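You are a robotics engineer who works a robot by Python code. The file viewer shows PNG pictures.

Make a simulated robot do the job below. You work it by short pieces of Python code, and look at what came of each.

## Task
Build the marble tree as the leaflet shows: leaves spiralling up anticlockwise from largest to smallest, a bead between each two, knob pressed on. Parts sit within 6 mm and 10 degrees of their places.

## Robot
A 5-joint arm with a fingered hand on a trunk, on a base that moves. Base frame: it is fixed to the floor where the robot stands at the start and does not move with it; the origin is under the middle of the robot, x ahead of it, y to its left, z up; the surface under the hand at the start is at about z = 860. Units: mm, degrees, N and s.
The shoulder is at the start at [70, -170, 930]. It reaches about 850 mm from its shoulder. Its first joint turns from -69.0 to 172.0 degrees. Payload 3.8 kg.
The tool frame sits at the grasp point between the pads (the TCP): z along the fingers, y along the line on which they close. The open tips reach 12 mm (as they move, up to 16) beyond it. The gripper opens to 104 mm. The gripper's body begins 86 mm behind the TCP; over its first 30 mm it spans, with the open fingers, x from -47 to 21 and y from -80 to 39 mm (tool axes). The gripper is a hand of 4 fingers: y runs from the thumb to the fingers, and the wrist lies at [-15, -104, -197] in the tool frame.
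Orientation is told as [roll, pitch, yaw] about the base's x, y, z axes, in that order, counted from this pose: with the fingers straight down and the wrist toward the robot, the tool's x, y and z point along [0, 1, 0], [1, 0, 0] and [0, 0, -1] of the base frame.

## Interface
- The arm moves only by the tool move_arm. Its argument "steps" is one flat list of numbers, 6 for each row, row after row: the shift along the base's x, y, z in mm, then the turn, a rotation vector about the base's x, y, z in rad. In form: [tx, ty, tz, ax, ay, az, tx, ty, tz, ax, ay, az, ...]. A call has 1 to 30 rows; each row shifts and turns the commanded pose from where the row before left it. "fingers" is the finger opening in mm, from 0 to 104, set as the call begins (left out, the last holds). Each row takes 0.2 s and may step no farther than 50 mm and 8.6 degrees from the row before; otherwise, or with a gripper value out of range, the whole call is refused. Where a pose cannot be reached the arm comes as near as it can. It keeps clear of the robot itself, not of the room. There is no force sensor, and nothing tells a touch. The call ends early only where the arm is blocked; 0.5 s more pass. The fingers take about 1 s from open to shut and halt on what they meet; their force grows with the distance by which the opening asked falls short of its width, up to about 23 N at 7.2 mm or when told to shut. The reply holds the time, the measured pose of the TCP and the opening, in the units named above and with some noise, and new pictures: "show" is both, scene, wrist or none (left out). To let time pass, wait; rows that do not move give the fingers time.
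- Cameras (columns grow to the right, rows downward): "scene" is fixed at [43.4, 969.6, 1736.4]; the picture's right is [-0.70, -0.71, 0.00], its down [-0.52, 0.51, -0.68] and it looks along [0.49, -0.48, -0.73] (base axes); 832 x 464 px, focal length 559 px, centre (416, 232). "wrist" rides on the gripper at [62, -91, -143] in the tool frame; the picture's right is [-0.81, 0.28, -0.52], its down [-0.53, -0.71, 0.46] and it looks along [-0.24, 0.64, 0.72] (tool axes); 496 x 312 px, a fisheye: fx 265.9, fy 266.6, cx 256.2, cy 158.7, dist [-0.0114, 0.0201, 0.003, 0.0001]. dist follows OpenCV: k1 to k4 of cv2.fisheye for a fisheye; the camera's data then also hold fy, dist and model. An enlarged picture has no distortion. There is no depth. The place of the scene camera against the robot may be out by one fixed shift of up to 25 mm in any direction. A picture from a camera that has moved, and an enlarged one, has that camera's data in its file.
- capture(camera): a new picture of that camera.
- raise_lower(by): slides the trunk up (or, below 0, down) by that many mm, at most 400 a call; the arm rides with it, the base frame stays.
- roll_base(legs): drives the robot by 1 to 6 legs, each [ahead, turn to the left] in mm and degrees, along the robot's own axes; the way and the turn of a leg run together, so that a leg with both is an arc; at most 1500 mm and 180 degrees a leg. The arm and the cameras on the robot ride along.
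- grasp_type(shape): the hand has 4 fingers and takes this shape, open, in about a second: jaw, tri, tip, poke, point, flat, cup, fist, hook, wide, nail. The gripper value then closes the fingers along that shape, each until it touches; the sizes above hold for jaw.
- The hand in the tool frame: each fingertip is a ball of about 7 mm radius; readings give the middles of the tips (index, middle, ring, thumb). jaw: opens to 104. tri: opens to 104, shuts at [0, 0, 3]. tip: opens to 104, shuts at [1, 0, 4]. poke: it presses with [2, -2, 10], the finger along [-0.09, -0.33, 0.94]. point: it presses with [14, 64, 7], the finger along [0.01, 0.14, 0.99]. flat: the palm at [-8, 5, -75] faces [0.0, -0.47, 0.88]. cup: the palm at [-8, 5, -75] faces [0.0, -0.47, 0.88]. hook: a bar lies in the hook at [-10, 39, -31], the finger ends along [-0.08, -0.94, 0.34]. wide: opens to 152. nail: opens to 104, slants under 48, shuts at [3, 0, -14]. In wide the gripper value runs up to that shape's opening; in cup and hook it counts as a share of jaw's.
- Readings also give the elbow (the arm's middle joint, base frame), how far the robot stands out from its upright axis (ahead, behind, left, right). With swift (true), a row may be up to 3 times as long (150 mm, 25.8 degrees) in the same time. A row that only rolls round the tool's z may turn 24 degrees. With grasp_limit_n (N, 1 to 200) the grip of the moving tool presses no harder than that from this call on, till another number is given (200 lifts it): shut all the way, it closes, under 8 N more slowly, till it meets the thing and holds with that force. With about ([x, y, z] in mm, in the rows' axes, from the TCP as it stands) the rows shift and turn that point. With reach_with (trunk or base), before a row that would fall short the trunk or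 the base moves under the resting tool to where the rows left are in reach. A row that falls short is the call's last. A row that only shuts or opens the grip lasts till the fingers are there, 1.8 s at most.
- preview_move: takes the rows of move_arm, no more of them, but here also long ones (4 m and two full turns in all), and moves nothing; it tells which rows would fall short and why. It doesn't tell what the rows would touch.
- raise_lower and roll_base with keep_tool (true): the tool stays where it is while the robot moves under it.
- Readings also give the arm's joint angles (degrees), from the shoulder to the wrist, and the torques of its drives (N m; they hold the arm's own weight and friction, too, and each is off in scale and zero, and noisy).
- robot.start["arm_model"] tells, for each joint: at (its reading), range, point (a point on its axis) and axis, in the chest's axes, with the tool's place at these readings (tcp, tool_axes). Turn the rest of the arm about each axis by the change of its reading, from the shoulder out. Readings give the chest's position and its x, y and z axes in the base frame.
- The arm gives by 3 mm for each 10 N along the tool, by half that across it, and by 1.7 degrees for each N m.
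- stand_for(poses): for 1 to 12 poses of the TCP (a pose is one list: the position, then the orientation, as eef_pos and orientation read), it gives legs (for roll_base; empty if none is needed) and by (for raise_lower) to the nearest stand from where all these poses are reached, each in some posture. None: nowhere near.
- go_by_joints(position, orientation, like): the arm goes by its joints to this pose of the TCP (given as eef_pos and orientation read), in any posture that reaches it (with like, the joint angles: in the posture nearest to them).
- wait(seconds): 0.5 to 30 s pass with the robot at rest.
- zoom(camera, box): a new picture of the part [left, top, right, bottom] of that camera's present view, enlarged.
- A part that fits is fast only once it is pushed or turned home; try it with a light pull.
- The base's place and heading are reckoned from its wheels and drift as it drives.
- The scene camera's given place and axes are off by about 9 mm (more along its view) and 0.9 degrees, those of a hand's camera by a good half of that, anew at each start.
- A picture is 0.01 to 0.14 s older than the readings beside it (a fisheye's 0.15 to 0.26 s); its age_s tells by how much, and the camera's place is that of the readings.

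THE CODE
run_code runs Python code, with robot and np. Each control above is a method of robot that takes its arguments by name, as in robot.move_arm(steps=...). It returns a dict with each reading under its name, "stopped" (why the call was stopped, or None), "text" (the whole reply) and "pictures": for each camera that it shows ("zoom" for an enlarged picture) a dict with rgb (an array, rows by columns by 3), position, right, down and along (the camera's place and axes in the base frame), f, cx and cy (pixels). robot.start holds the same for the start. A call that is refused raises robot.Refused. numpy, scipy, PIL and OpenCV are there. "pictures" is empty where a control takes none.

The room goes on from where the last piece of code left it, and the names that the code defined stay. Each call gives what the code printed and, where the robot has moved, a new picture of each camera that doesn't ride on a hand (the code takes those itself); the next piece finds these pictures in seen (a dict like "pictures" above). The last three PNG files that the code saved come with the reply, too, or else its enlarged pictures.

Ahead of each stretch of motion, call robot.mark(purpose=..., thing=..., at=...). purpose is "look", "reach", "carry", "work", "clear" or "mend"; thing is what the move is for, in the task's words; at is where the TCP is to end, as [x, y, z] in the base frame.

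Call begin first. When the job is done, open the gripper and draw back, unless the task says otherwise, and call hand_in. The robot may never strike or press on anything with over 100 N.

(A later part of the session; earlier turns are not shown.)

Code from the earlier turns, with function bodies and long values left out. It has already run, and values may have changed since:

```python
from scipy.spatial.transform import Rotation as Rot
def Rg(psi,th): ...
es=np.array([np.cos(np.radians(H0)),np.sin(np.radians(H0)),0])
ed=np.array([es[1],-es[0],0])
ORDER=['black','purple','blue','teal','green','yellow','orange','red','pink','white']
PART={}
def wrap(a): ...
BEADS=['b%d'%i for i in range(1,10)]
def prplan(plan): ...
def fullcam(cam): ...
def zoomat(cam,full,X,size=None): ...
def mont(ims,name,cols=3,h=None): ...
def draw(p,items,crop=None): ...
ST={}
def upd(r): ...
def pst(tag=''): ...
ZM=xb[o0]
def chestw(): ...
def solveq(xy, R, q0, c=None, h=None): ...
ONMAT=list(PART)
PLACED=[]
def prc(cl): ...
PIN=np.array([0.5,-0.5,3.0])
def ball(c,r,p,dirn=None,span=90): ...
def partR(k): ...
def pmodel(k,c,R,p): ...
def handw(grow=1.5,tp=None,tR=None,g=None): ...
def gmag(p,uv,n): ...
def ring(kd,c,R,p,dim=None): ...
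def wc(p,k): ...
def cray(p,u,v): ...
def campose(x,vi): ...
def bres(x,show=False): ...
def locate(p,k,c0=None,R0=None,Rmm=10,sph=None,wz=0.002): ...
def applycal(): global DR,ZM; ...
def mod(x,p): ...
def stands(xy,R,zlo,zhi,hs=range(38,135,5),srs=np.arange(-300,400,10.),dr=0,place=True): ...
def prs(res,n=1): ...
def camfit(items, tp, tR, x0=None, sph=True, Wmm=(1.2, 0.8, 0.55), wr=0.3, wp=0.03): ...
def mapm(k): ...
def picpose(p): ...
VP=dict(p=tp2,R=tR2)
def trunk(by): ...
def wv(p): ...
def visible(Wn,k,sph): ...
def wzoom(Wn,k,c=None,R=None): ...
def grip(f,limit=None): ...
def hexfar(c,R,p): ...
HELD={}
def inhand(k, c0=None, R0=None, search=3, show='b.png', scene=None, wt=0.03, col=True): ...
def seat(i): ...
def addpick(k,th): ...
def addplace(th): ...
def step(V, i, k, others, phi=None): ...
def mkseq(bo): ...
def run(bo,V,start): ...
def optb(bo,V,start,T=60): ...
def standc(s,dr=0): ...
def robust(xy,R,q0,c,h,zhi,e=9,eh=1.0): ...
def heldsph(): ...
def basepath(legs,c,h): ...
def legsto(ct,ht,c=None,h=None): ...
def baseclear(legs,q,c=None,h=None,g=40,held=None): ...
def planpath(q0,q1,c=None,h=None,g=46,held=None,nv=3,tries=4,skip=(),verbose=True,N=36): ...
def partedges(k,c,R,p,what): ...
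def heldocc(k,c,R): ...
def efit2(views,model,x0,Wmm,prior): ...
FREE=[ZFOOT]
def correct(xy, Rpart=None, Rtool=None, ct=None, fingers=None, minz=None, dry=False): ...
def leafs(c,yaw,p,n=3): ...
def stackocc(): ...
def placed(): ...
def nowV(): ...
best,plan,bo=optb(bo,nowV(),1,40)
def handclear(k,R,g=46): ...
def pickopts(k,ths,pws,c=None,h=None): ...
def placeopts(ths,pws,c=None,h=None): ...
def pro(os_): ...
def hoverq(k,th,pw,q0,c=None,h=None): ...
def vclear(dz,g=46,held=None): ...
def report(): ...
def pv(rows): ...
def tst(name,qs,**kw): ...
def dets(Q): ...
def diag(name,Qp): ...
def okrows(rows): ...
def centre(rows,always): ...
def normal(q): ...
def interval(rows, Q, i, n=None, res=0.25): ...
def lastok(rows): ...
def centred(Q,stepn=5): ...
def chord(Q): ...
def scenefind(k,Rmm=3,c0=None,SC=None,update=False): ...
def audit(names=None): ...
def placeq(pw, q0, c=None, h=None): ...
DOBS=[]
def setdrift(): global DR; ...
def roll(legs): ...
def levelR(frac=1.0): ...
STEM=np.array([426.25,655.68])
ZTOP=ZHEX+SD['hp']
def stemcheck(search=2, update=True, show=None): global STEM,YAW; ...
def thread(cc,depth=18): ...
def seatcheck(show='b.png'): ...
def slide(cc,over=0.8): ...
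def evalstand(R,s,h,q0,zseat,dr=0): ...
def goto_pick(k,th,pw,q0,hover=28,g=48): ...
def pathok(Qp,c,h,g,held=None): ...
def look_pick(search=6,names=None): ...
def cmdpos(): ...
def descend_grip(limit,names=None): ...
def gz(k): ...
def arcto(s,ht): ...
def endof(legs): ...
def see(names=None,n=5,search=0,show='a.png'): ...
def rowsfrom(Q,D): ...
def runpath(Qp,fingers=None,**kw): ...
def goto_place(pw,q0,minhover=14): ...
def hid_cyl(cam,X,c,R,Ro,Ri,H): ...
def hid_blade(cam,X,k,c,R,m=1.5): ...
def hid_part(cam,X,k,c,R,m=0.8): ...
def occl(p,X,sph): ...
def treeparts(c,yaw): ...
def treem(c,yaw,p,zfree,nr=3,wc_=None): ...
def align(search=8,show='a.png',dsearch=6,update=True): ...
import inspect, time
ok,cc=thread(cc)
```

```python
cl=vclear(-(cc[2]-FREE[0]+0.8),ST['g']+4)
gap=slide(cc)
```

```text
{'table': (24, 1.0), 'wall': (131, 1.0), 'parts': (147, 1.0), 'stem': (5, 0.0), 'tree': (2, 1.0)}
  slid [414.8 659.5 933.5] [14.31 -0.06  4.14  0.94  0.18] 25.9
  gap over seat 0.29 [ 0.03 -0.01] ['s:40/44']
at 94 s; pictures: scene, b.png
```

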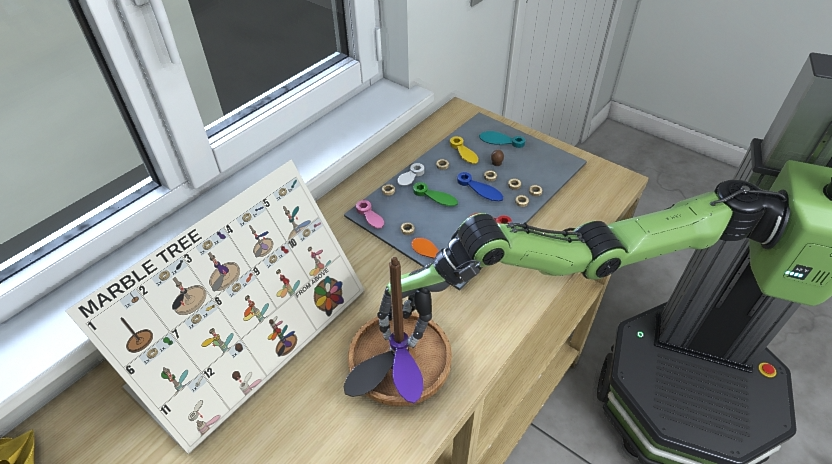

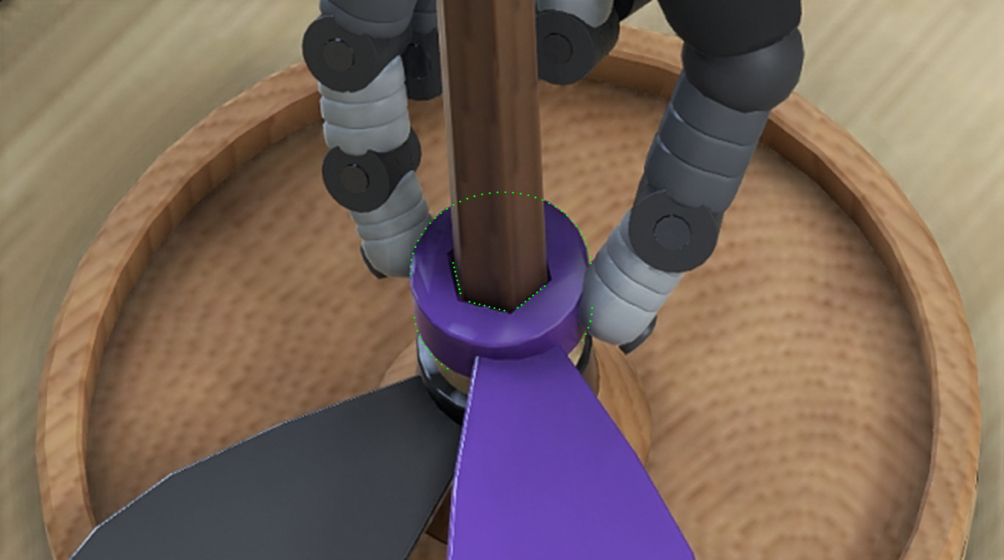

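```python
robot.mark(purpose="clear",thing="purple leaf",at=VP['p'].round().tolist())
grip(46); g_=seatcheck(); placed(); stemcheck(); print(FREE,PLACED)
audit()
```

```text
gap over seat -0.09 [0.07 0.07] ['s:45/52']
  stem moved by [-0.14  0.02 -0.09] ['s:121/132']
[938.9] [('black', np.float64(88.43399262623468), np.float64(914.0916091518084)), ('b1', None, 924.6), ('purple', 148.4, 938.9)]
  audit: blue 0.7 (99%), teal 0.4 (83%), green 0.4 (100%), yellow 0.4 (99%), orange 1.4 (32%), red 0.4 (54%), pink 0.3 (94%), white 0.6 (83%), b2 0.3 (81%), b3 0.4 (83%), b4 0.4 (82%), b5 0.4 (80%), b6 0.4 (77%), b7 0.4 (80%), b8 0.3 (94%), b9 2.4 (2%)
at 96 s; pictures: scene, b.png
```

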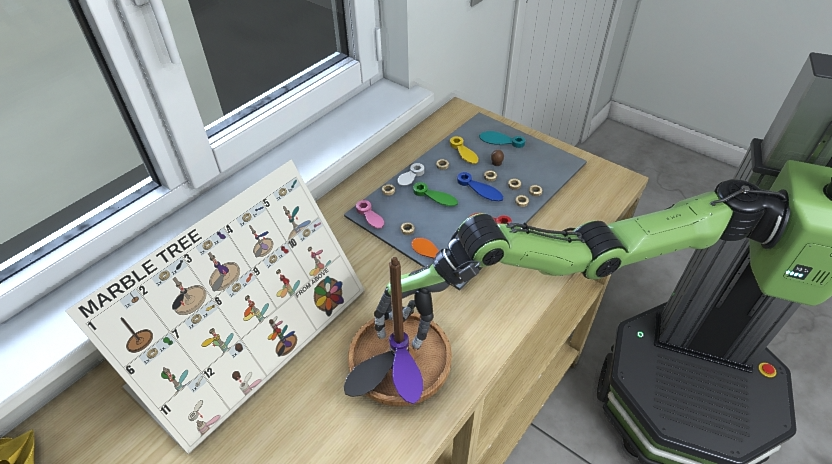

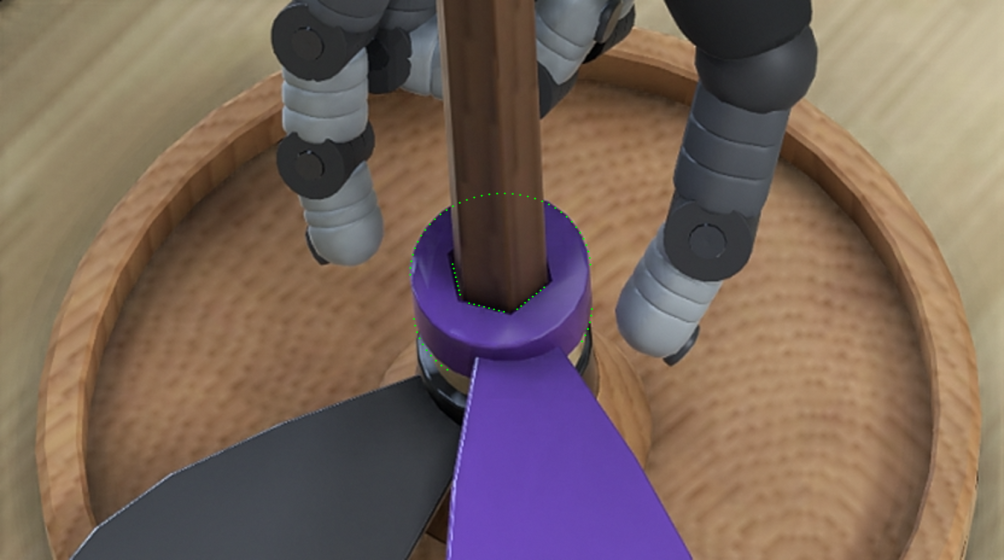

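```python
best,plan,bo=optb(bo,nowV(),3,20); print(best,bo); prplan(plan)
pst()
pro(pickopts('b9',[25,30,35],range(0,360,12)))
print()
pro(placeopts([25,30,35],range(0,360,12)))
```

```text
60.4298678741654 ['b1', 'b9', 'b4', 'b5', 'b6', 'b3', 'b8', 'b2', 'b7']
b9     th30 al90 | pick s-200 h113 psi  54 z 1358 [-39, 68, 63, 7, 128]        c0.8 | place s  40 h 98 psi  60 z 1444 [-45, 113, 84, 3, 160]       c0.9
blue   th30 al49 | pick s  40 h 98 psi  54 z 1336 [-40, 59, 15, 66, 109]       c1.0 | place s  40 h 98 psi  78 z 1379 [-40, 114, 72, 29, 149]      c1.3
b4     th30 al90 | pick s  40 h 98 psi  66 z 1413 [-45, 49, 25, 67, 91]        c0.6 | place s  40 h 98 psi  66 z 1427 [-43, 113, 80, 11, 156]      c1.0
teal   th30 al61 | pick s 380 h 38 psi 267 z 1400 [7, 47, 44, -54, 133]        c0.7 | place s 380 h 76 psi 150 z 1430 [-58, 129, 71, 81, 79]       c1.2
b5     th30 al90 | pick s 380 h 53 psi 228 z 1419 [23, 42, 23, -81, 166]       c0.7 | place s 380 h 61 psi  36 z 1449 [-41, 117, 127, -30, 155]    c0.7
green  th30 al88 | pick s 380 h 61 psi 287 z 1414 [0, 46, 53, -60, 141]        c0.7 | place s 380 h 61 psi  60 z 1436 [-37, 115, 115, 0, 137]      c1.0
b6     th40 al90 | pick s 380 h 61 psi 288 z 1396 [-13, 53, 47, -42, 156]      c0.6 | place s 380 h 61 psi  60 z 1414 [-34, 108, 111, 11, 139]     c1.2
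yellow th40 al88 | pick s 380 h 61 psi 255 z 1319 [20, 57, 13, -52, 149]       c1.1 | place s 380 h 76 psi 120 z 1402 [-47, 115, 75, 75, 106]      c1.2
b3     th30 al90 | pick s 380 h 61 psi  30 z 1406 [-45, 55, 37, 55, 97]        c0.6 | place s 380 h 61 psi  36 z 1449 [-41, 117, 127, -30, 155]    c0.7
orange th35 al58 | pick s 380 h 61 psi 305 z 1264 [-29, 56, 125, -98, 155]     c0.8 | place s 380 h 61 psi  30 z 1439 [-39, 113, 129, -34, 158]    c0.8
b8     th30 al90 | pick s 380 h 61 psi  12 z 1317 [-42, 77, 78, 1, 131]        c0.8 | place s 380 h 61 psi  36 z 1449 [-41, 117, 127, -30, 155]    c0.7
red    th24 al85 | pick s 380 h 61 psi 297 z 1411 [-46, 51, 102, -74, 164]     c0.7 | place s 380 h 61 psi  54 z 1452 [-41, 119, 120, -13, 141]    c0.8
b2     th30 al90 | pick s 380 h 61 psi  18 z 1420 [-38, 50, 22, 59, 100]       c0.7 | place s 380 h 61 psi  36 z 1449 [-41, 117, 127, -30, 155]    c0.7
pink   th35 al52 | pick s 380 h 61 psi 297 z 1277 [12, 49, 68, -73, 128]       c1.2 | place s-100 h128 psi 336 z 1240 [45, 71, 65, -108, 111]      c1.4
b7     th35 al90 | pick s 400 h 68 psi 306 z 1420 [3, 49, 28, -26, 133]        c1.0 | place s 400 h 68 psi  90 z 1465 [-44, 108, 93, 40, 115]      c1.0
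white  th16 al79 | pick s 400 h 68 psi 356 z 1271 [-57, 81, 39, 20, 149]       c1.0 | place s 400 h 68 psi 168 z 1446 [-59, 140, 78, 72, 56]       c1.3
knob   th 8 al90 | pick s 400 h 68 psi 348 z 1414 [-49, 58, 33, 15, 127]       c1.0 | place s 400 h 68 psi 156 z 1466 [-54, 132, 87, 57, 59]       c1.0
 t 95.5 tcp [415.9 660.  933.7] psi 28.4 th 35.1 lev 1.0 q [ 86.6  48.8  36.2 -74.1  52. ] chest [  38.3 -188.2  933.7] h 116.22 g 45.1 | fk err [ 1.7 -0.2  1.3] [ 0.1 -0.1 -0.1] stopped None
  th 25 psi 36 [-42.  66.  75. -20. 139.] z 1387 c 1.36 mar 24 hc 17
  th 25 psi 48 [-40.  65.  67.  -5. 129.] z 1390 c 0.85 mar 26 hc 20
  th 25 psi 60 [-42.  68.  63.   9. 123.] z 1373 c 0.71 mar 24 hc 24
  th 25 psi 72 [-44.  72.  58.  22. 119.] z 1347 c 0.73 mar 22 hc 21
  th 25 psi 84 [-46.  76.  53.  36. 115.] z 1313 c 0.80 mar 20 hc 17
  th 25 psi 96 [-48.  81.  47.  50. 111.] z 1272 c 0.91 mar 18 hc 15
  th 25 psi 108 [-50.  87.  41.  65. 108.] z 1222 c 1.12 mar 16 hc 13
  th 25 psi 120 [-51.  93.  32.  81. 104.] z 1157 c 1.69 mar 15 hc 12
  th 25 psi 288 [ 30.  41.  22. -89. 163.] z 1398 c 0.81 mar 9 hc 13
  th 25 psi 300 [ 21.  40.  32. -84. 158.] z 1427 c 0.76 mar 14 hc 10
  th 25 psi 312 [ 12.  39.  42. -80. 154.] z 1444 c 0.71 mar 18 hc 9
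  th 30 psi 0 [-24.  50.  74. -52. 146.] z 1423 c 0.61 mar 26 hc 15
  th 30 psi 12 [-32.  56.  77. -41. 146.] z 1407 c 0.82 mar 26 hc 13
  th 30 psi 48 [-34.  59.  59.   3. 124.] z 1407 c 0.78 mar 32 hc 16
  th 30 psi 60 [-38.  65.  57.  16. 123.] z 1375 c 0.74 mar 28 hc 20
  th 30 psi 72 [-42.  70.  54.  29. 120.] z 1339 c 0.78 mar 24 hc 20
  th 30 psi 84 [-44.  76.  49.  43. 118.] z 1297 c 0.86 mar 22 hc 16
  th 30 psi 96 [-46.  81.  43.  58. 115.] z 1248 c 1.02 mar 20 hc 13
  th 30 psi 108 [-48.  88.  35.  74. 112.] z 1186 c 1.37 mar 18 hc 12
  th 30 psi 300 [ 14.  40.  44. -90. 163.] z 1408 c 0.81 mar 9 hc 10
  th 30 psi 312 [  6.  41.  54. -85. 159.] z 1419 c 0.74 mar 13 hc 8
  th 30 psi 324 [ -2.  42.  61. -79. 155.] z 1425 c 0.68 mar 17 hc 9
  th 30 psi 336 [-10.  44.  67. -71. 151.] z 1428 c 0.60 mar 21 hc 12
  th 30 psi 348 [-17.  47.  71. -62. 148.] z 1428 c 0.53 mar 24 hc 15
  th 35 psi 0 [-33.  58.  84. -54. 160.] z 1379 c 0.59 mar 12 hc 11
  th 35 psi 48 [-28.  55.  51.  12. 121.] z 1419 c 0.81 mar 38 hc 12
  th 35 psi 60 [-35.  62.  52.  23. 123.] z 1373 c 0.77 mar 31 hc 17
  th 35 psi 72 [-39.  69.  49.  36. 122.] z 1329 c 0.84 mar 27 hc 18
  th 35 psi 84 [-42.  75.  45.  50. 120.] z 1279 c 0.94 mar 24 hc 15
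  th 35 psi 96 [-44.  82.  38.  65. 119.] z 1220 c 1.16 mar 22 hc 12
  th 35 psi 312 [  0.  43.  65. -91. 164.] z 1387 c 0.74 mar 8 hc 8
  th 35 psi 324 [ -8.  45.  71. -84. 161.] z 1393 c 0.65 mar 11 hc 7
  th 35 psi 336 [-16.  48.  76. -75. 159.] z 1396 c 0.55 mar 13 hc 10
  th 35 psi 348 [-24.  52.  80. -65. 158.] z 1393 c 0.50 mar 14 hc 11

  th 30 psi 24 [ 76.  48.  37. -72.  58.] z 1253 c 1.61 mar 35 
  th 35 psi 24 [ 82.  49.  38. -74.  58.] z 1198 c 1.31 mar 36 
  th 35 psi 36 [100.  49.  18. -66.  39.] z 1165 c 1.66 mar 16
at 96 s; pictures: none, as the robot has not moved
```

```python
def trunk(by):
    n=1 if abs(by)<=400 else 2
    for _ in range(n):
        r=upd(robot.raise_lower(by=float(by/n))); VP['p']=VP['p']+[0,0,by/n]
        if r['stopped']: print('STOPPED',r['text']); break
    return r
ok=goto_pick('b9',30,84,[-44,76,49,43,118],hover=28,g=44)
if ok: pst(); look_pick()
```

```text
hover q [-44.3  75.7  48.9  43.  117.7] trunk by 392
{'table': (23, 0.0), 'wall': (129, 0.0), 'parts': (146, 0.0), 'stem': (13, 0.0), 'tree': (5, 0.0)}
  path 18 rows, 600 mm (straight 522), worst penalty 0.2 {'table': (31, 1.0), 'wall': (118, 0.65), 'parts': (23, 0.99), 'stem': (30, 0.3), 'tree': (124, 0.67)}
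  moved 17 rows [ 0.4 -0.2 -1.1] band [[0.0, -1.5, -0.9, 0.6, 0.6]] q err [-0.2 -0.1  0.1  0.4 -0. ]
 t 104.4 tcp [502.4 353.7 905.9] psi 85.5 th 30.3 lev -0.2 q [-44.5  75.6  49.   43.4 117.7] chest [  37.2 -188.6 1324.3] h 116.22 g 42.9 | fk err [ 0.4  0.4 -0.7] [ 0.1  0.  -0. ] stopped None
  nothing in view
  drift [ 1.76 -0.31 -1.25] base s,d,h -193 8 115.0 residual [0. 0. 0.]
  target vs map [-3.1 -2.6 -0. ] yaw 0.0 {'n': 60, 'inl': 1.0, 'med': 0.035}
  pinch - part [-2.13 -3.12 25.13] along closing line -3.4 across 1.8 level -0.2
at 104 s; pictures: scene, b.png
```

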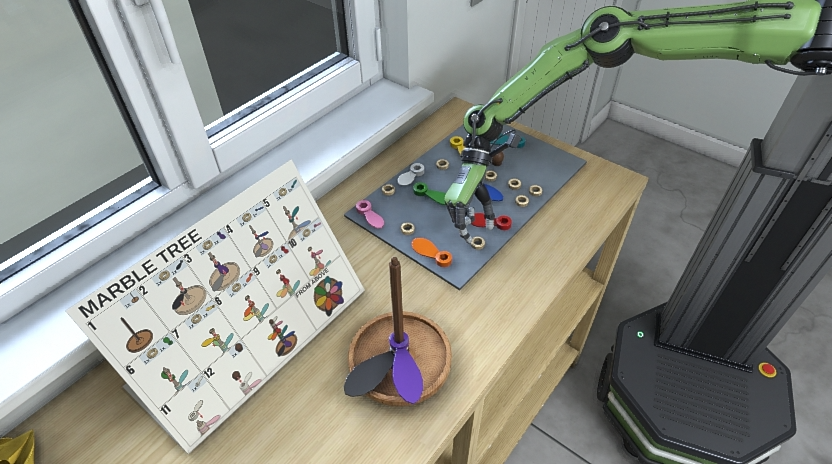

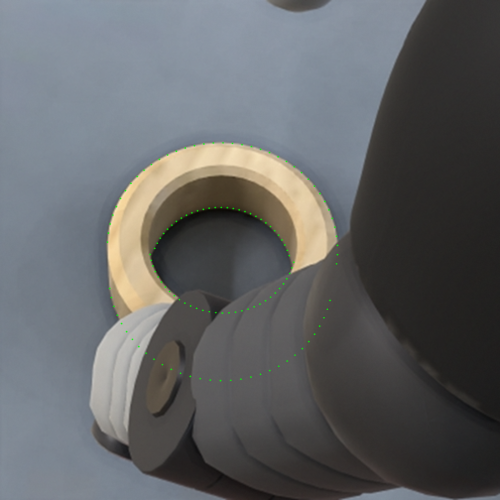

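```python
DOBS.pop()
WF=fullcam('wrist'); Wn=wv(WF); sph=handw(0,VP['p'],VP['R'])
print({k:round(visible(Wn,k,sph),2) for k in ONMAT if k!='knob'})
from PIL import Image
Image.fromarray(WF['rgb']).resize((992,624)).save('c.png')
see(['b9'],search=6); report()
```

```text
{'blue': np.float64(0.0), 'teal': np.float64(0.0), 'green': np.float64(0.0), 'yellow': np.float64(0.0), 'orange': np.float64(0.03), 'red': np.float64(0.26), 'pink': np.float64(0.0), 'white': np.float64(0.0), 'b2': np.float64(0.0), 'b3': np.float64(0.0), 'b4': np.float64(0.0), 'b5': np.float64(0.0), 'b6': np.float64(0.0), 'b7': np.float64(0.0), 'b8': np.float64(0.0), 'b9': np.float64(0.44)}
  see shift [ 3.1   2.54 -0.01] [ 0.04 -0.02  0.  ] ['b9:60/60'] sd [0.32 1.03 1.79] spread 0.0
  pinch - part [ 0.97 -0.58 25.12] along closing line -0.6 across -1.0 level -0.2
at 104 s; pictures: c.png, a.png
```

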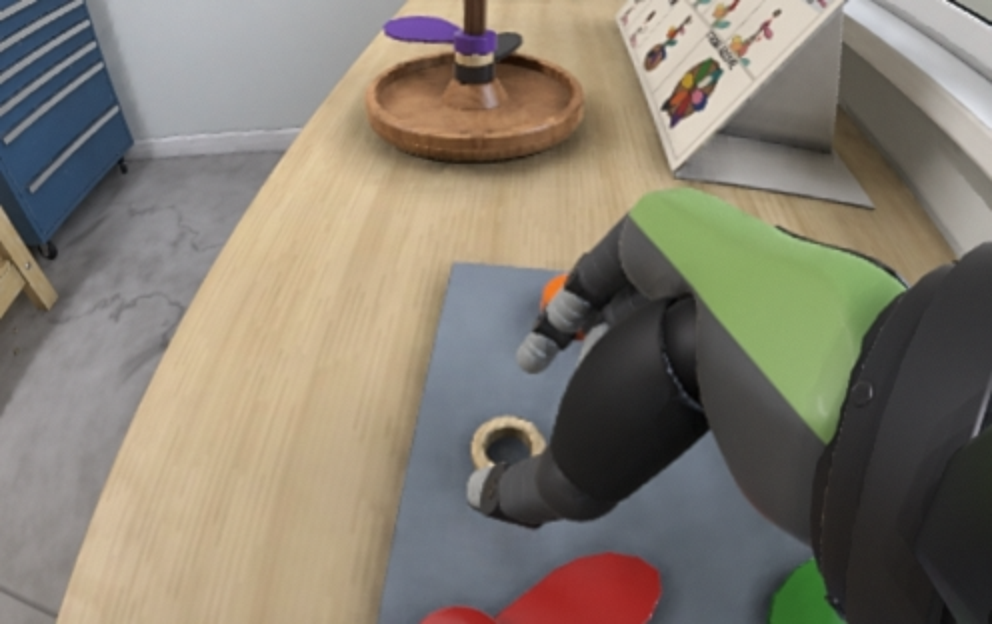

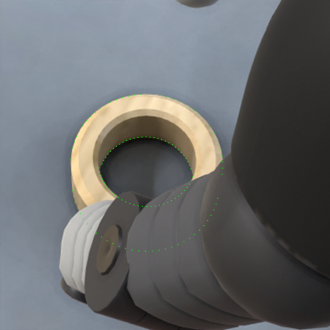

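```python
src=inspect.getsource(see).replace("if v>0.5]","if v>0.25]").replace("names=[k for _,k in sorted(cs)[:n]]","names=[k for _,k in sorted(cs)[:n]]\n        if not HELD and CUR.get('k') in ONMAT and CUR['k'] not in names and CUR['k']!='knob' and visible(Wn,CUR['k'],sph)>0.1: names=[CUR['k']]+names")
import linecache
def redefine(src,name):
    fn='<redef_%s_%d>'%(name,len(linecache.cache)); linecache.cache[fn]=(len(src),None,src.splitlines(True),fn); exec(compile(src,fn,'exec'),globals())
redefine(src,'see')
see(search=2); setdrift(); e,al,ac=report()
if abs(al)<3.5 and abs(ac)<2 and abs(e[2]-25.1)<1.5:
    ok=descend_grip(14); print(ok)
```

```text
see shift [ 0.1  -0.3   0.45] [ 0.05 -0.02  0.  ] ['b9:61/61'] sd [0.32 1.02 1.78] spread 0.0
  drift [ 3.61 -0.41 -1.15] base s,d,h -193 10 115.1 residual [2.  1.4 0.4]
  pinch - part [ 1.07 -0.88 25.56] along closing line -0.8 across -1.2 level -0.1
  pinch - part [ 1.07 -0.88 25.56] along closing line -0.8 across -1.2 level -0.1
  see shift [-0.58 -3.04  1.02] [ 0.15  0.   -0.03] ['b9:99/99', 'orange:30/30'] sd [0.11 0.36 0.62] spread 0.0
  pinch - part [ 0.49 -3.92  0.02] along closing line -3.9 across -0.9 level 0.0
  width 28.3 tips gap 31.1
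  in hand b9 middle [-0.92  2.34  7.19] axis [ 0.507  0.011 -0.862] change [-0.24 -0.14  0.59 -0.59 -0.11  0.  ] world c [511.6 343.9 869.5] tilt [-0.1  0.6] yaw 0.0 {'n': 101, 'inl': 0.99, 'med': 0.022}
False
at 106 s; pictures: scene, a.png, b.png
```

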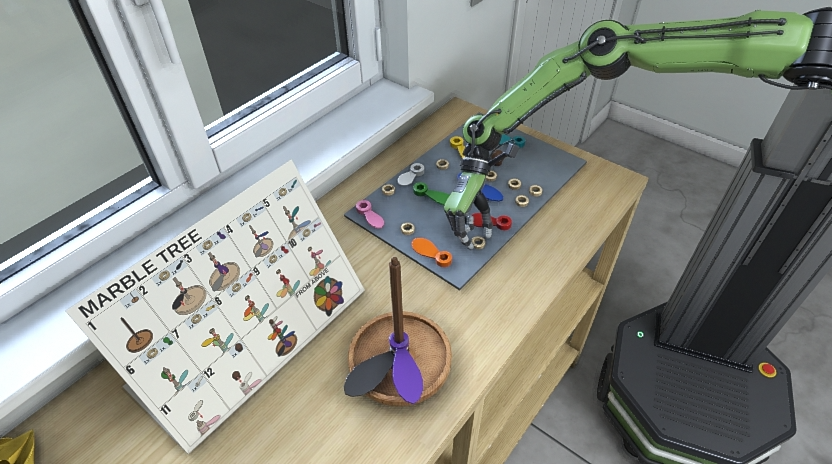

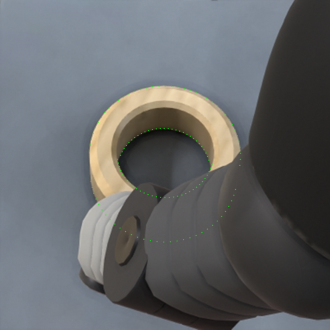

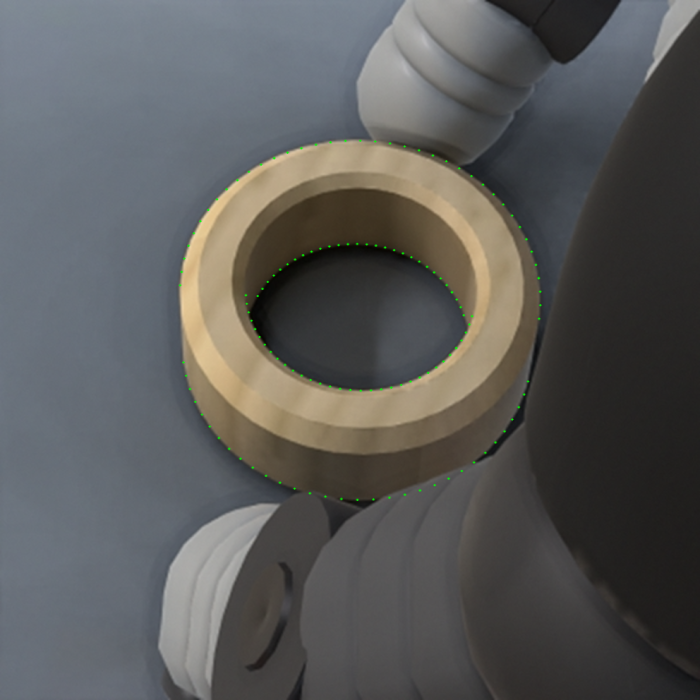

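```python
print(ST['tips'], PIN)
trunk(1.5); gapw=ST['tips'][0,1]-ST['tips'][3,1]-14; print(gapw, ST['g'], ST['tips'])
inhand('b9',search=3,wt=0.1)
```

```text
[[ -0.5  21.4   5.6]
 [ -9.2  -4.1 -47. ]
 [-24.2  -6.8 -55.9]
 [  0.8 -23.7   3.2]] [ 0.5 -0.5  3. ]
25.0 23.5 [[  0.7  17.5   3.7]
 [ -9.1  -3.7 -51.9]
 [-24.8  -6.4 -58.4]
 [  1.8 -21.5   3.5]]
  in hand b9 middle [-1.09 -0.89  6.99] axis [ 0.509 -0.    -0.861] change [ 0.18 -0.01  0.08  0.61 -0.19  0.  ] world c [511.5 340.8 871. ] tilt [-0.3 -0. ] yaw -0.0 {'n': 79, 'inl': 0.96, 'med': 0.02}
at 107 s; pictures: scene, b.png
```

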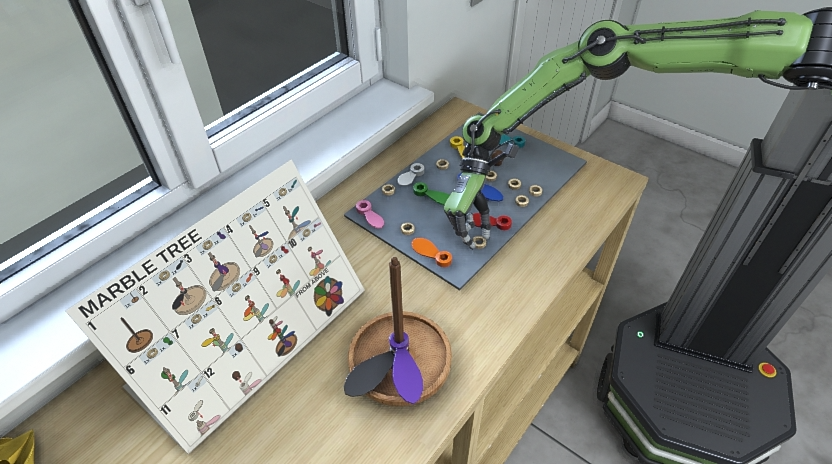

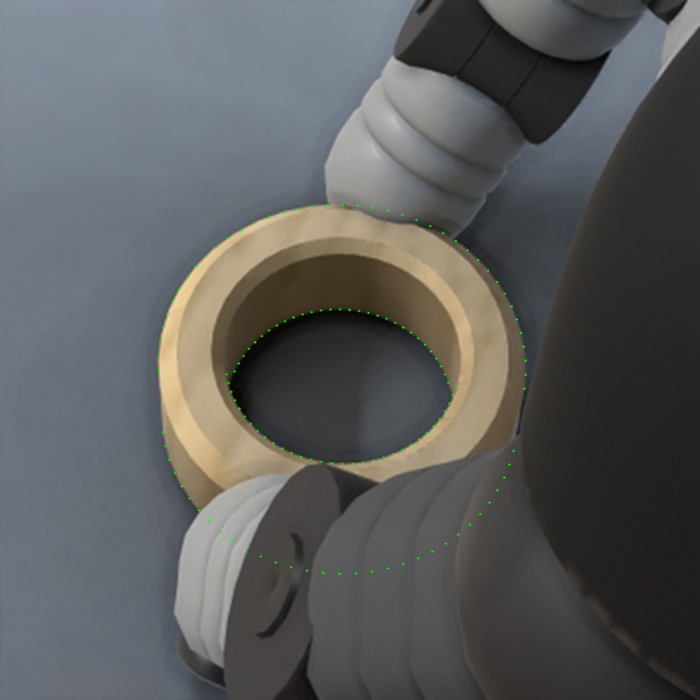

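```python
ONMAT.remove('b9')
def gz(k): return ZM+(11.2 if k in ORDER else 10.4 if k in BEADS else 24)
c,h=chestw(); print(c,h,c@es,c@ed)
legs=arcto(40,98); print(legs); ce,he=endof(legs); print(ce,he,ce@es,ce@ed)
q2,zc,Rt=placeq(60,[-45,113,84,3,160],ce,he); print(q2,zc)
cz=c.copy(); cz[2]=zc+25
prc(baseclear(legs,ST['q'],cz,h,g=30,held=heldsph()))
prc(baseclear(legs,q2,cz,h,g=30,held=heldsph()))
for k,th,pw,q0 in [('blue',30,54,[-40,59,15,66,109]),('b4',30,66,[-45,49,25,67,91])]:
    R=Rg(pw,th); t=np.r_[PART[k]['p'],gz(k)]-R@PIN; q,dz=solveq(t,R,q0,ce,he); print(k,q,t[2]-dz)
```

```text
[  37.56337324 -188.22563312 1297.        ] 115.07403135353107 -191.6216453306933 11.001864029680352
[[235.07956697737401, -17.07403135353107]]
[ -29.10209162   36.30044124 1297.        ] 97.99999999999991 39.99739617737438 -23.766827092231523
[-44.65785268 112.11843271  78.16539885   8.75574015 159.38844012] 1419.4654708721723
{'table': (137, 0.0), 'wall': (174, 1.0), 'parts': (126, 0.75), 'stem': (259, 0.62), 'tree': (226, 1.0), 'base': (62, 0.0)}
{'table': (294, 0.0), 'wall': (252, 1.0), 'parts': (357, 0.69), 'stem': (14, 1.0), 'tree': (224, 0.94), 'base': (62, 0.0)}
blue [-40.36166123  62.87306574   9.4705872   72.08600024 113.69436212] 1292.816603125394
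b4 [-44.66786862  51.57686106  20.03047353  71.42012351  94.30249625] 1386.5549925799464
at 107 s; pictures: none, as the robot has not moved
```

```python
from scipy.optimize import minimize
def arcend(c,h,L,t):
    a=np.radians(h); tt=np.radians(t); ch=L*np.sinc(tt/2/np.pi); return c+ch*np.array([np.cos(a+tt/2),np.sin(a+tt/2),0]),h+t
print(arcend(*chestw(),235.08,-17.07))
def twoarc(s,d,ht,tol=0.):
    c,h=chestw(); tg=s*es[:2]+d*ed[:2]; T=wrap(ht-h); best=None
    def end(x): c1,h1=arcend(c,h,x[0],x[1]); return arcend(c1,h1,x[2],T-x[1])[0][:2]
    D=(tg-c[:2])@es[:2]
    for f in (.15,.5,.85):
        for t1 in (-25,0,25):
            r=minimize(lambda x:(np.hypot(x[0],3*x[1])+np.hypot(x[2],3*(T-x[1])))+.02*np.sum((end(x)-tg)**2)*(1 if tol else 20),[D*f,T*.5+t1,D*(1-f)],method='Nelder-Mead',options=dict(maxiter=1500,xatol=.05,fatol=.01))
            if best is None or r.fun<best.fun: best=r
    x=best.x; return [l for l in ([float(x[0]),float(x[1])],[float(x[2]),float(T-x[1])]) if abs(l[0])+abs(l[1])>0.5]
legs=twoarc(40,3,98); print(legs); ce,he=endof(legs); print(ce@es,ce@ed,he)
q2,zc,Rt=placeq(60,[-45,113,84,3,160],ce,he); print(q2,zc, robust((np.r_[STEM,ZTOP]-Rt@HELD['c'])[:2],Rt,q2,ce,he,ZTOP+25))
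cz=c.copy(); cz[2]=zc+25
prc(baseclear(legs,ST['q'],cz,h,g=30,held=heldsph()))
```

```text
(array([ -29.10926625,   36.29565705, 1297.        ]), np.float64(98.00403135353108))
[[101.10786851910845, -19.995315254894294], [130.6287377226198, 2.921283901363225]]
38.782577309440846 1.9383494378283626 98.00000000000001
[-44.69838034 112.81243317  83.5276615    3.37806558 160.0834549 ] 1428.2961455874542 (np.float64(7.8), (1421, 1462))
{'table': (146, 0.0), 'wall': (152, 0.61), 'parts': (135, 0.61), 'stem': (270, 0.0), 'tree': (241, 1.0), 'base': (62, 0.0)}
at 107 s; pictures: none, as the robot has not moved
```

```python
robot.mark(purpose="carry",thing="bead",at=[*STEM.round().tolist(),round(FREE[0]+9)])
trunk(zc+27-chestw()[0][2]); print(ST['tips'][0,1]-ST['tips'][3,1]-14)
r=roll(legs); print(r['stopped']); pst()
Wn=wv(fullcam('wrist')); Image.fromarray(Wn['rgb']).resize((992,624)).save('c.png')
see(search=12)
```

```text
25.1
  rolled: asked s,d,h 37 3 98.0 odometry 33 5 97.7
None
 t 112.5 tcp [ 600.3  412.8 1039.5] psi 68.4 th 30.4 lev -0.4 q [-44.5  75.8  48.7  43.9 117.9] chest [  -4.1   33.4 1455.9] h 98.87 g 22.7 | fk err [-1.5  0.9 -0.4] [0.  0.  0.1] stopped None
  see shift [-4.46  7.27 -1.18] [0.21 0.12 0.3 ] ['b7:133/133', 'orange:144/151', 'b8:79/79'] sd [0.33 0.6  0.16] spread 1.3
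at 112 s; pictures: scene, c.png, a.png
```

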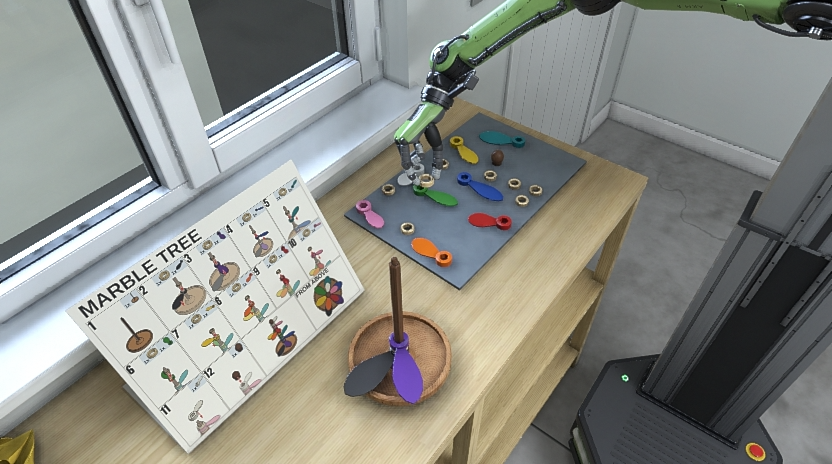

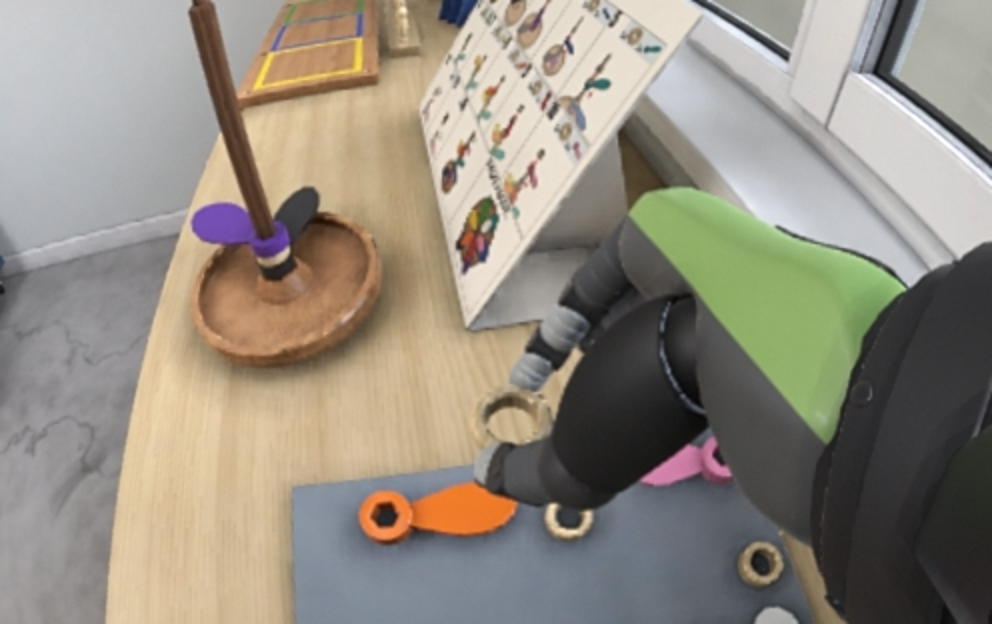

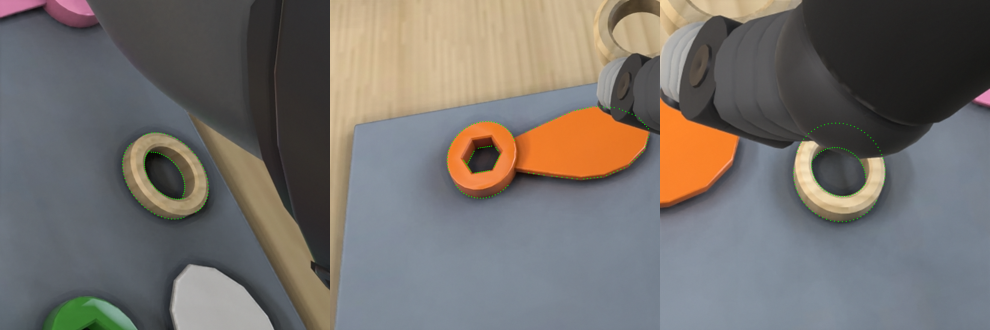

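```python
setdrift(); inhand('b9',search=0,show=None,wt=0.1)
ok=goto_place(60,[-45,113,84,3,160])
if ok: pst(); cc,RR=align(search=8)
```

```text
drift [ 1.12  1.88 -0.82] base s,d,h 35 2 98.0 residual [-0.2  0.1  0. ]
  in hand b9 middle [-3.09  1.54 11.96] axis [ 0.481 -0.107 -0.87 ] change [ 0.14  2.31 -5.32  6.31 -0.79  0.  ] world c [ 605.3  408.9 1022.9] tilt [-0.7 -6.1] yaw -16.7 {'n': 37, 'inl': 0.92, 'med': 0.042}
  place q [-50.  118.1  78.1  10.7 167. ] hover 13
  TOO LOW
at 112 s; pictures: 1044_zoom.png
```

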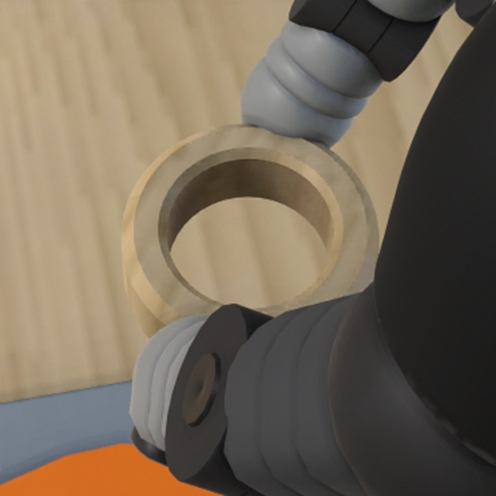

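```python
def setheld(mid,ax,hh=5):
    ax=np.array(ax,float); ax/=np.linalg.norm(ax); R=HELD['R']; A=Rot.align_vectors([ax],[R[:,2]])[0].as_matrix(); HELD.update(R=A@R,c=np.array(mid)-ax*hh)
setheld([-1.09,-0.89,6.99],[.509,0,-.861])
def showheld(fn='b.png'):
    k=HELD['k']; c=VP['p']+VP['R']@HELD['c']; R=VP['R']@HELD['R']; Wn=wv(fullcam('wrist')); v=wv(zoomat('wrist',Wn,c+R@[0,0,7],76))
    mont([draw(v,[partedges(k,c,R,v,'hub')])],fn,h=600)
showheld()
old=dict(HELD); inhand('b9',search=0,show='a.png',wt=0.3,col=False)
```

```text
in hand b9 middle [-1.52 -1.04  7.07] axis [ 0.507 -0.014 -0.862] change [ 0.24 -0.29 -0.29  0.8  -0.21  0.  ] world c [ 605.4  405.6 1027.9] tilt [-0.1 -0.6] yaw -16.8 {'n': 79, 'inl': 0.91, 'med': 0.033}
at 112 s; pictures: b.png, a.png
```

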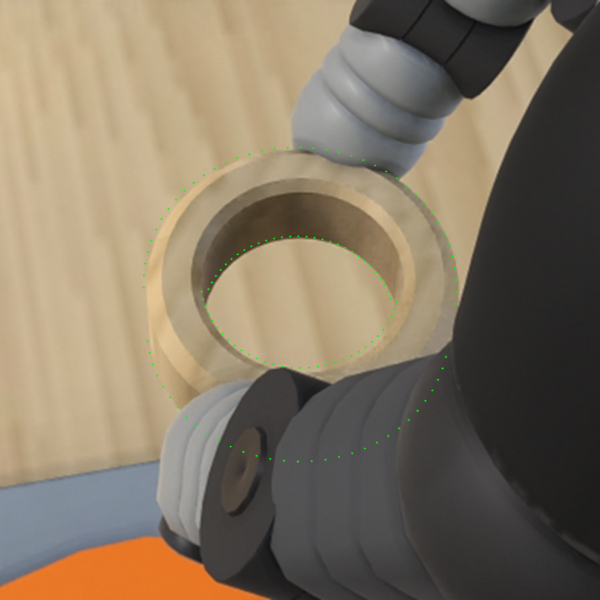

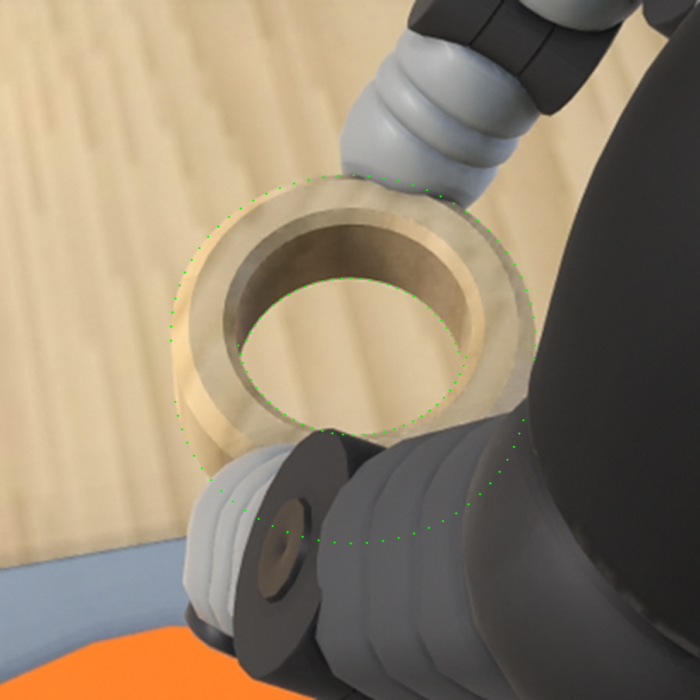

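```python
ok=goto_place(60,[-45,113,84,3,160])
if ok: pst(); cc,RR=align(search=8)
```

```text
place q [-45.4 114.2  82.5   4.6 161.7] hover 30
  path 10 rows, 353 mm (straight 342), worst penalty 0.1 {'table': (149, 0.0), 'wall': (133, 0.31), 'parts': (142, 0.0), 'stem': (19, 1.0), 'tree': (201, 0.5)}
  moved 10 rows [0.4 0.1 0. ] band [[0.0, 0.6, -0.9]] q err [-0.1  0.  -0.4  0.3 -0. ]
 t 115.0 tcp [ 419.3  659.1 1190.9] psi 60.8 th 30.4 lev -0.9 q [-45.5 114.2  82.1   4.9 161.7] chest [  -4.7   31.8 1455.9] h 98.84 g 22.7 | fk err [-0.6  0.7  0.4] [-0.1  0.1  0. ] stopped None
  align: search [-3.  -0.3  0.2] (551/526) hand shift [-2.7  4.2  1.1] [ 0.35 -0.04 -0.02] in-hand change [-0.   0.1  0. ] [ 1.6 -0.   0. ] ['shub:116/118', 'whub:70/73', 'wstem:156/194']
  part - stem xy [-1.25  3.37] underside over peg top 31.3 tilt [-0.  -1.5]  sd [0.13 0.13 0.2  0.51 0.45]
at 115 s; pictures: scene, a.png
```

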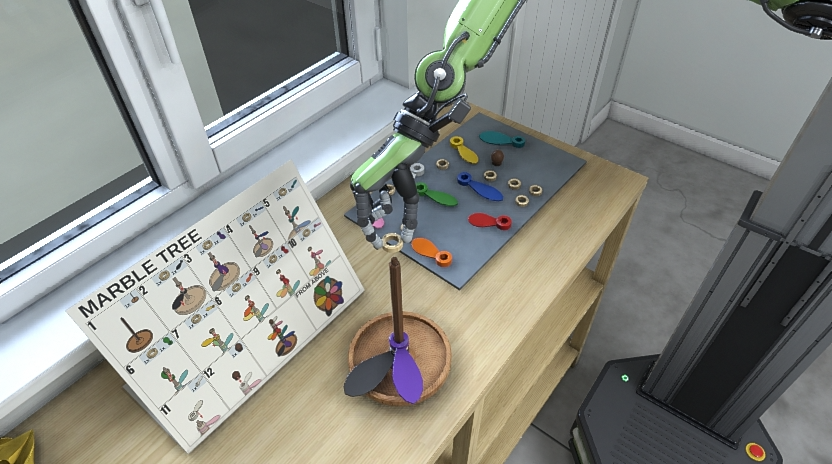

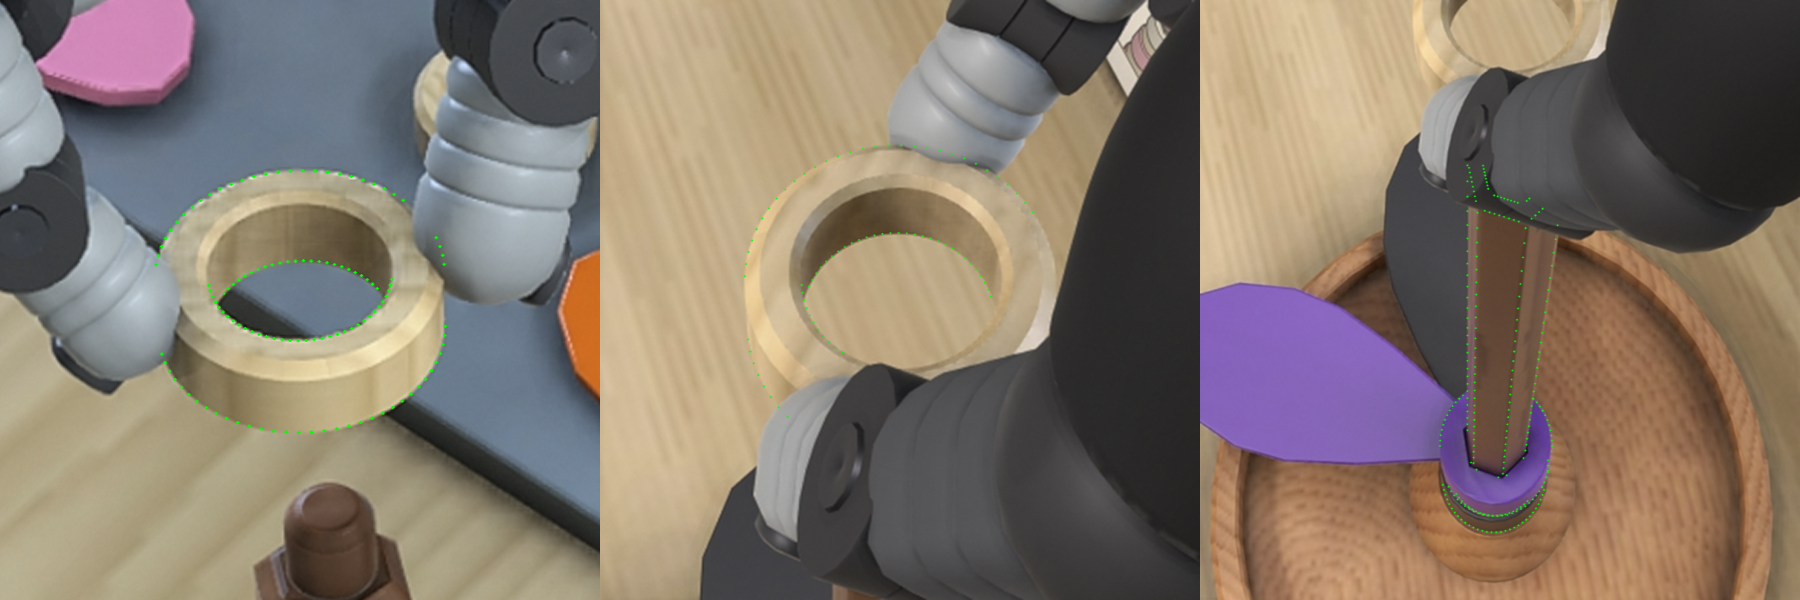

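```python
setdrift()
ok=correct(STEM,levelR(0.6),minz=-22)
if ok:
    c_=VP['p']+VP['R']@HELD['c']; print('pred',c_-np.r_[STEM,ZTOP])
    if c_[2]-ZTOP>9: trunk(-(c_[2]-ZTOP-4))
    cc,RR=align(search=3,dsearch=4)
```

```text
drift [-0.08  3.82 -0.81] base s,d,h 36 1 98.0 residual [-1.3  2.2  1.1]
  correct by [ 1.25 -3.19] [-0.9  0.   0. ] dz -5.8 q [-46.3 114.3  81.7   5.4 161.9] margin 10.1
  moved 2 rows [0. 0. 0.] band [] q err [ 0.1 -0.1  0.4 -0.5 -0.1]
pred [ 0.1155975   0.05039091 25.50780091]
  align: search [ 0.2 -0.  -0.1] (506/468) hand shift [-1.8  0.9 -0.4] [ 0.25  0.03 -0.07] in-hand change [ 0.7  0.3 -0.7] [-2.3  1.8  0. ] ['shub:118/121', 'whub:75/77', 'wstem:137/181']
  part - stem xy [-1.73  1.39] underside over peg top 4.6 tilt [1.7 1.7]  sd [0.09 0.08 0.12 0.5  0.45]
at 117 s; pictures: scene, a.png
```

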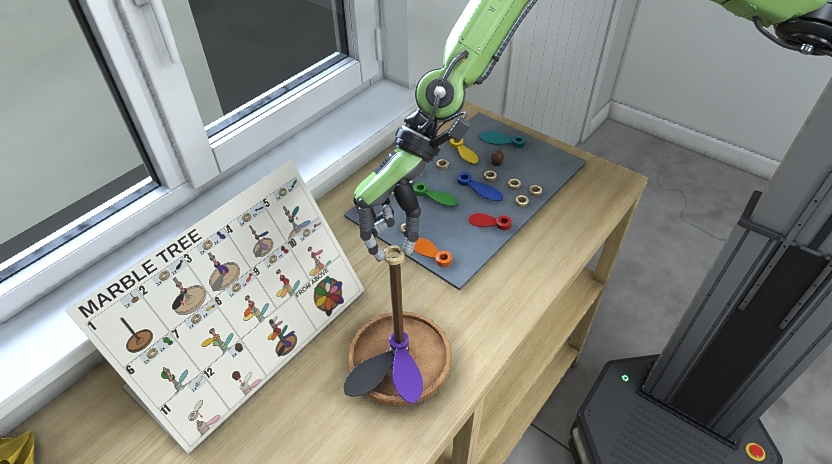

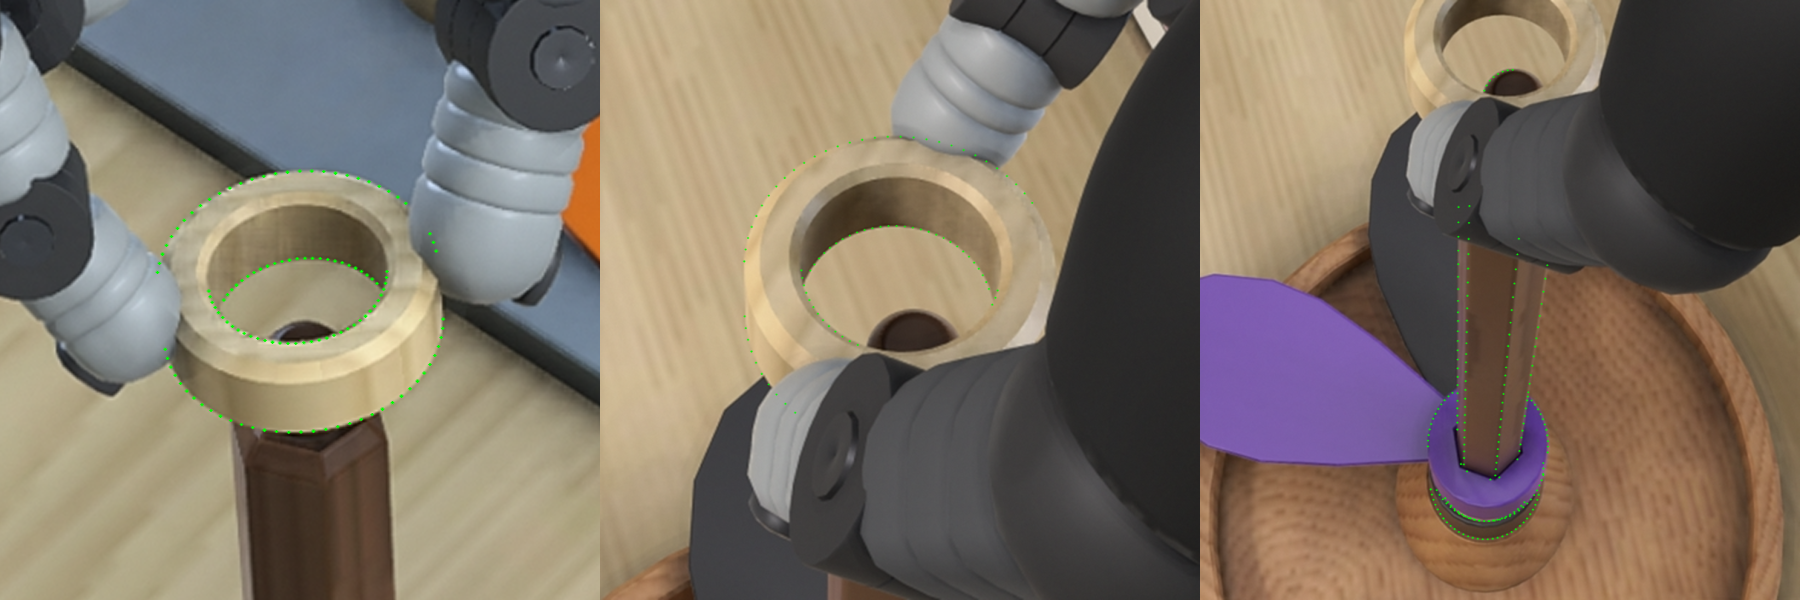

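```python
ok=correct(STEM-0.2*(cc[:2]-STEM),Rtool=VP['R'],minz=-10)
cc,RR=align(search=2,dsearch=3)
if np.linalg.norm(cc[:2]-STEM)<1.4: ok,cc=thread(cc)
```

```text
correct by [ 2.08 -1.67] [ 0.  0. -0.] dz -1.6 q [-46.1 113.9  82.1   5.1 161.4] margin 10.6
  moved 1 rows [0. 0. 0.] band [] q err [-0.   0.  -0.1 -0.   0. ]
  align: search [-1.5 -0.   0.3] (564/497) hand shift [-0.9 -0.3  0.8] [ 0.18 -0.01 -0.1 ] in-hand change [-0.1 -0.1  0.1] [-0.9  0.4  0. ] ['shub:116/120', 'whub:78/80', 'wstem:146/183']
  part - stem xy [-0.19 -0.47] underside over peg top 3.5 tilt [2.1 2.6]  sd [0.09 0.08 0.12 0.52 0.44]
  align: search [ 0.5 -0.3  0.1] (556/506) hand shift [ 0.6  0.6 -1.4] [ 0.2   0.03 -0.07] in-hand change [-0.2 -0.6 -0.7] [ 2.6 -0.8  0. ] ['shub:49/52', 'whub:36/37', 'wstem:175/214']
  part - stem xy [ 0.49 -0.63] underside over peg top -30.1 tilt [1.4 0.1]  sd [0.1  0.1  0.18 1.22 0.87]
  threaded slip 1.0 tilt 1.3 [10.52  6.16 -1.8  -0.13  0.07]
at 119 s; pictures: scene, a.png
```

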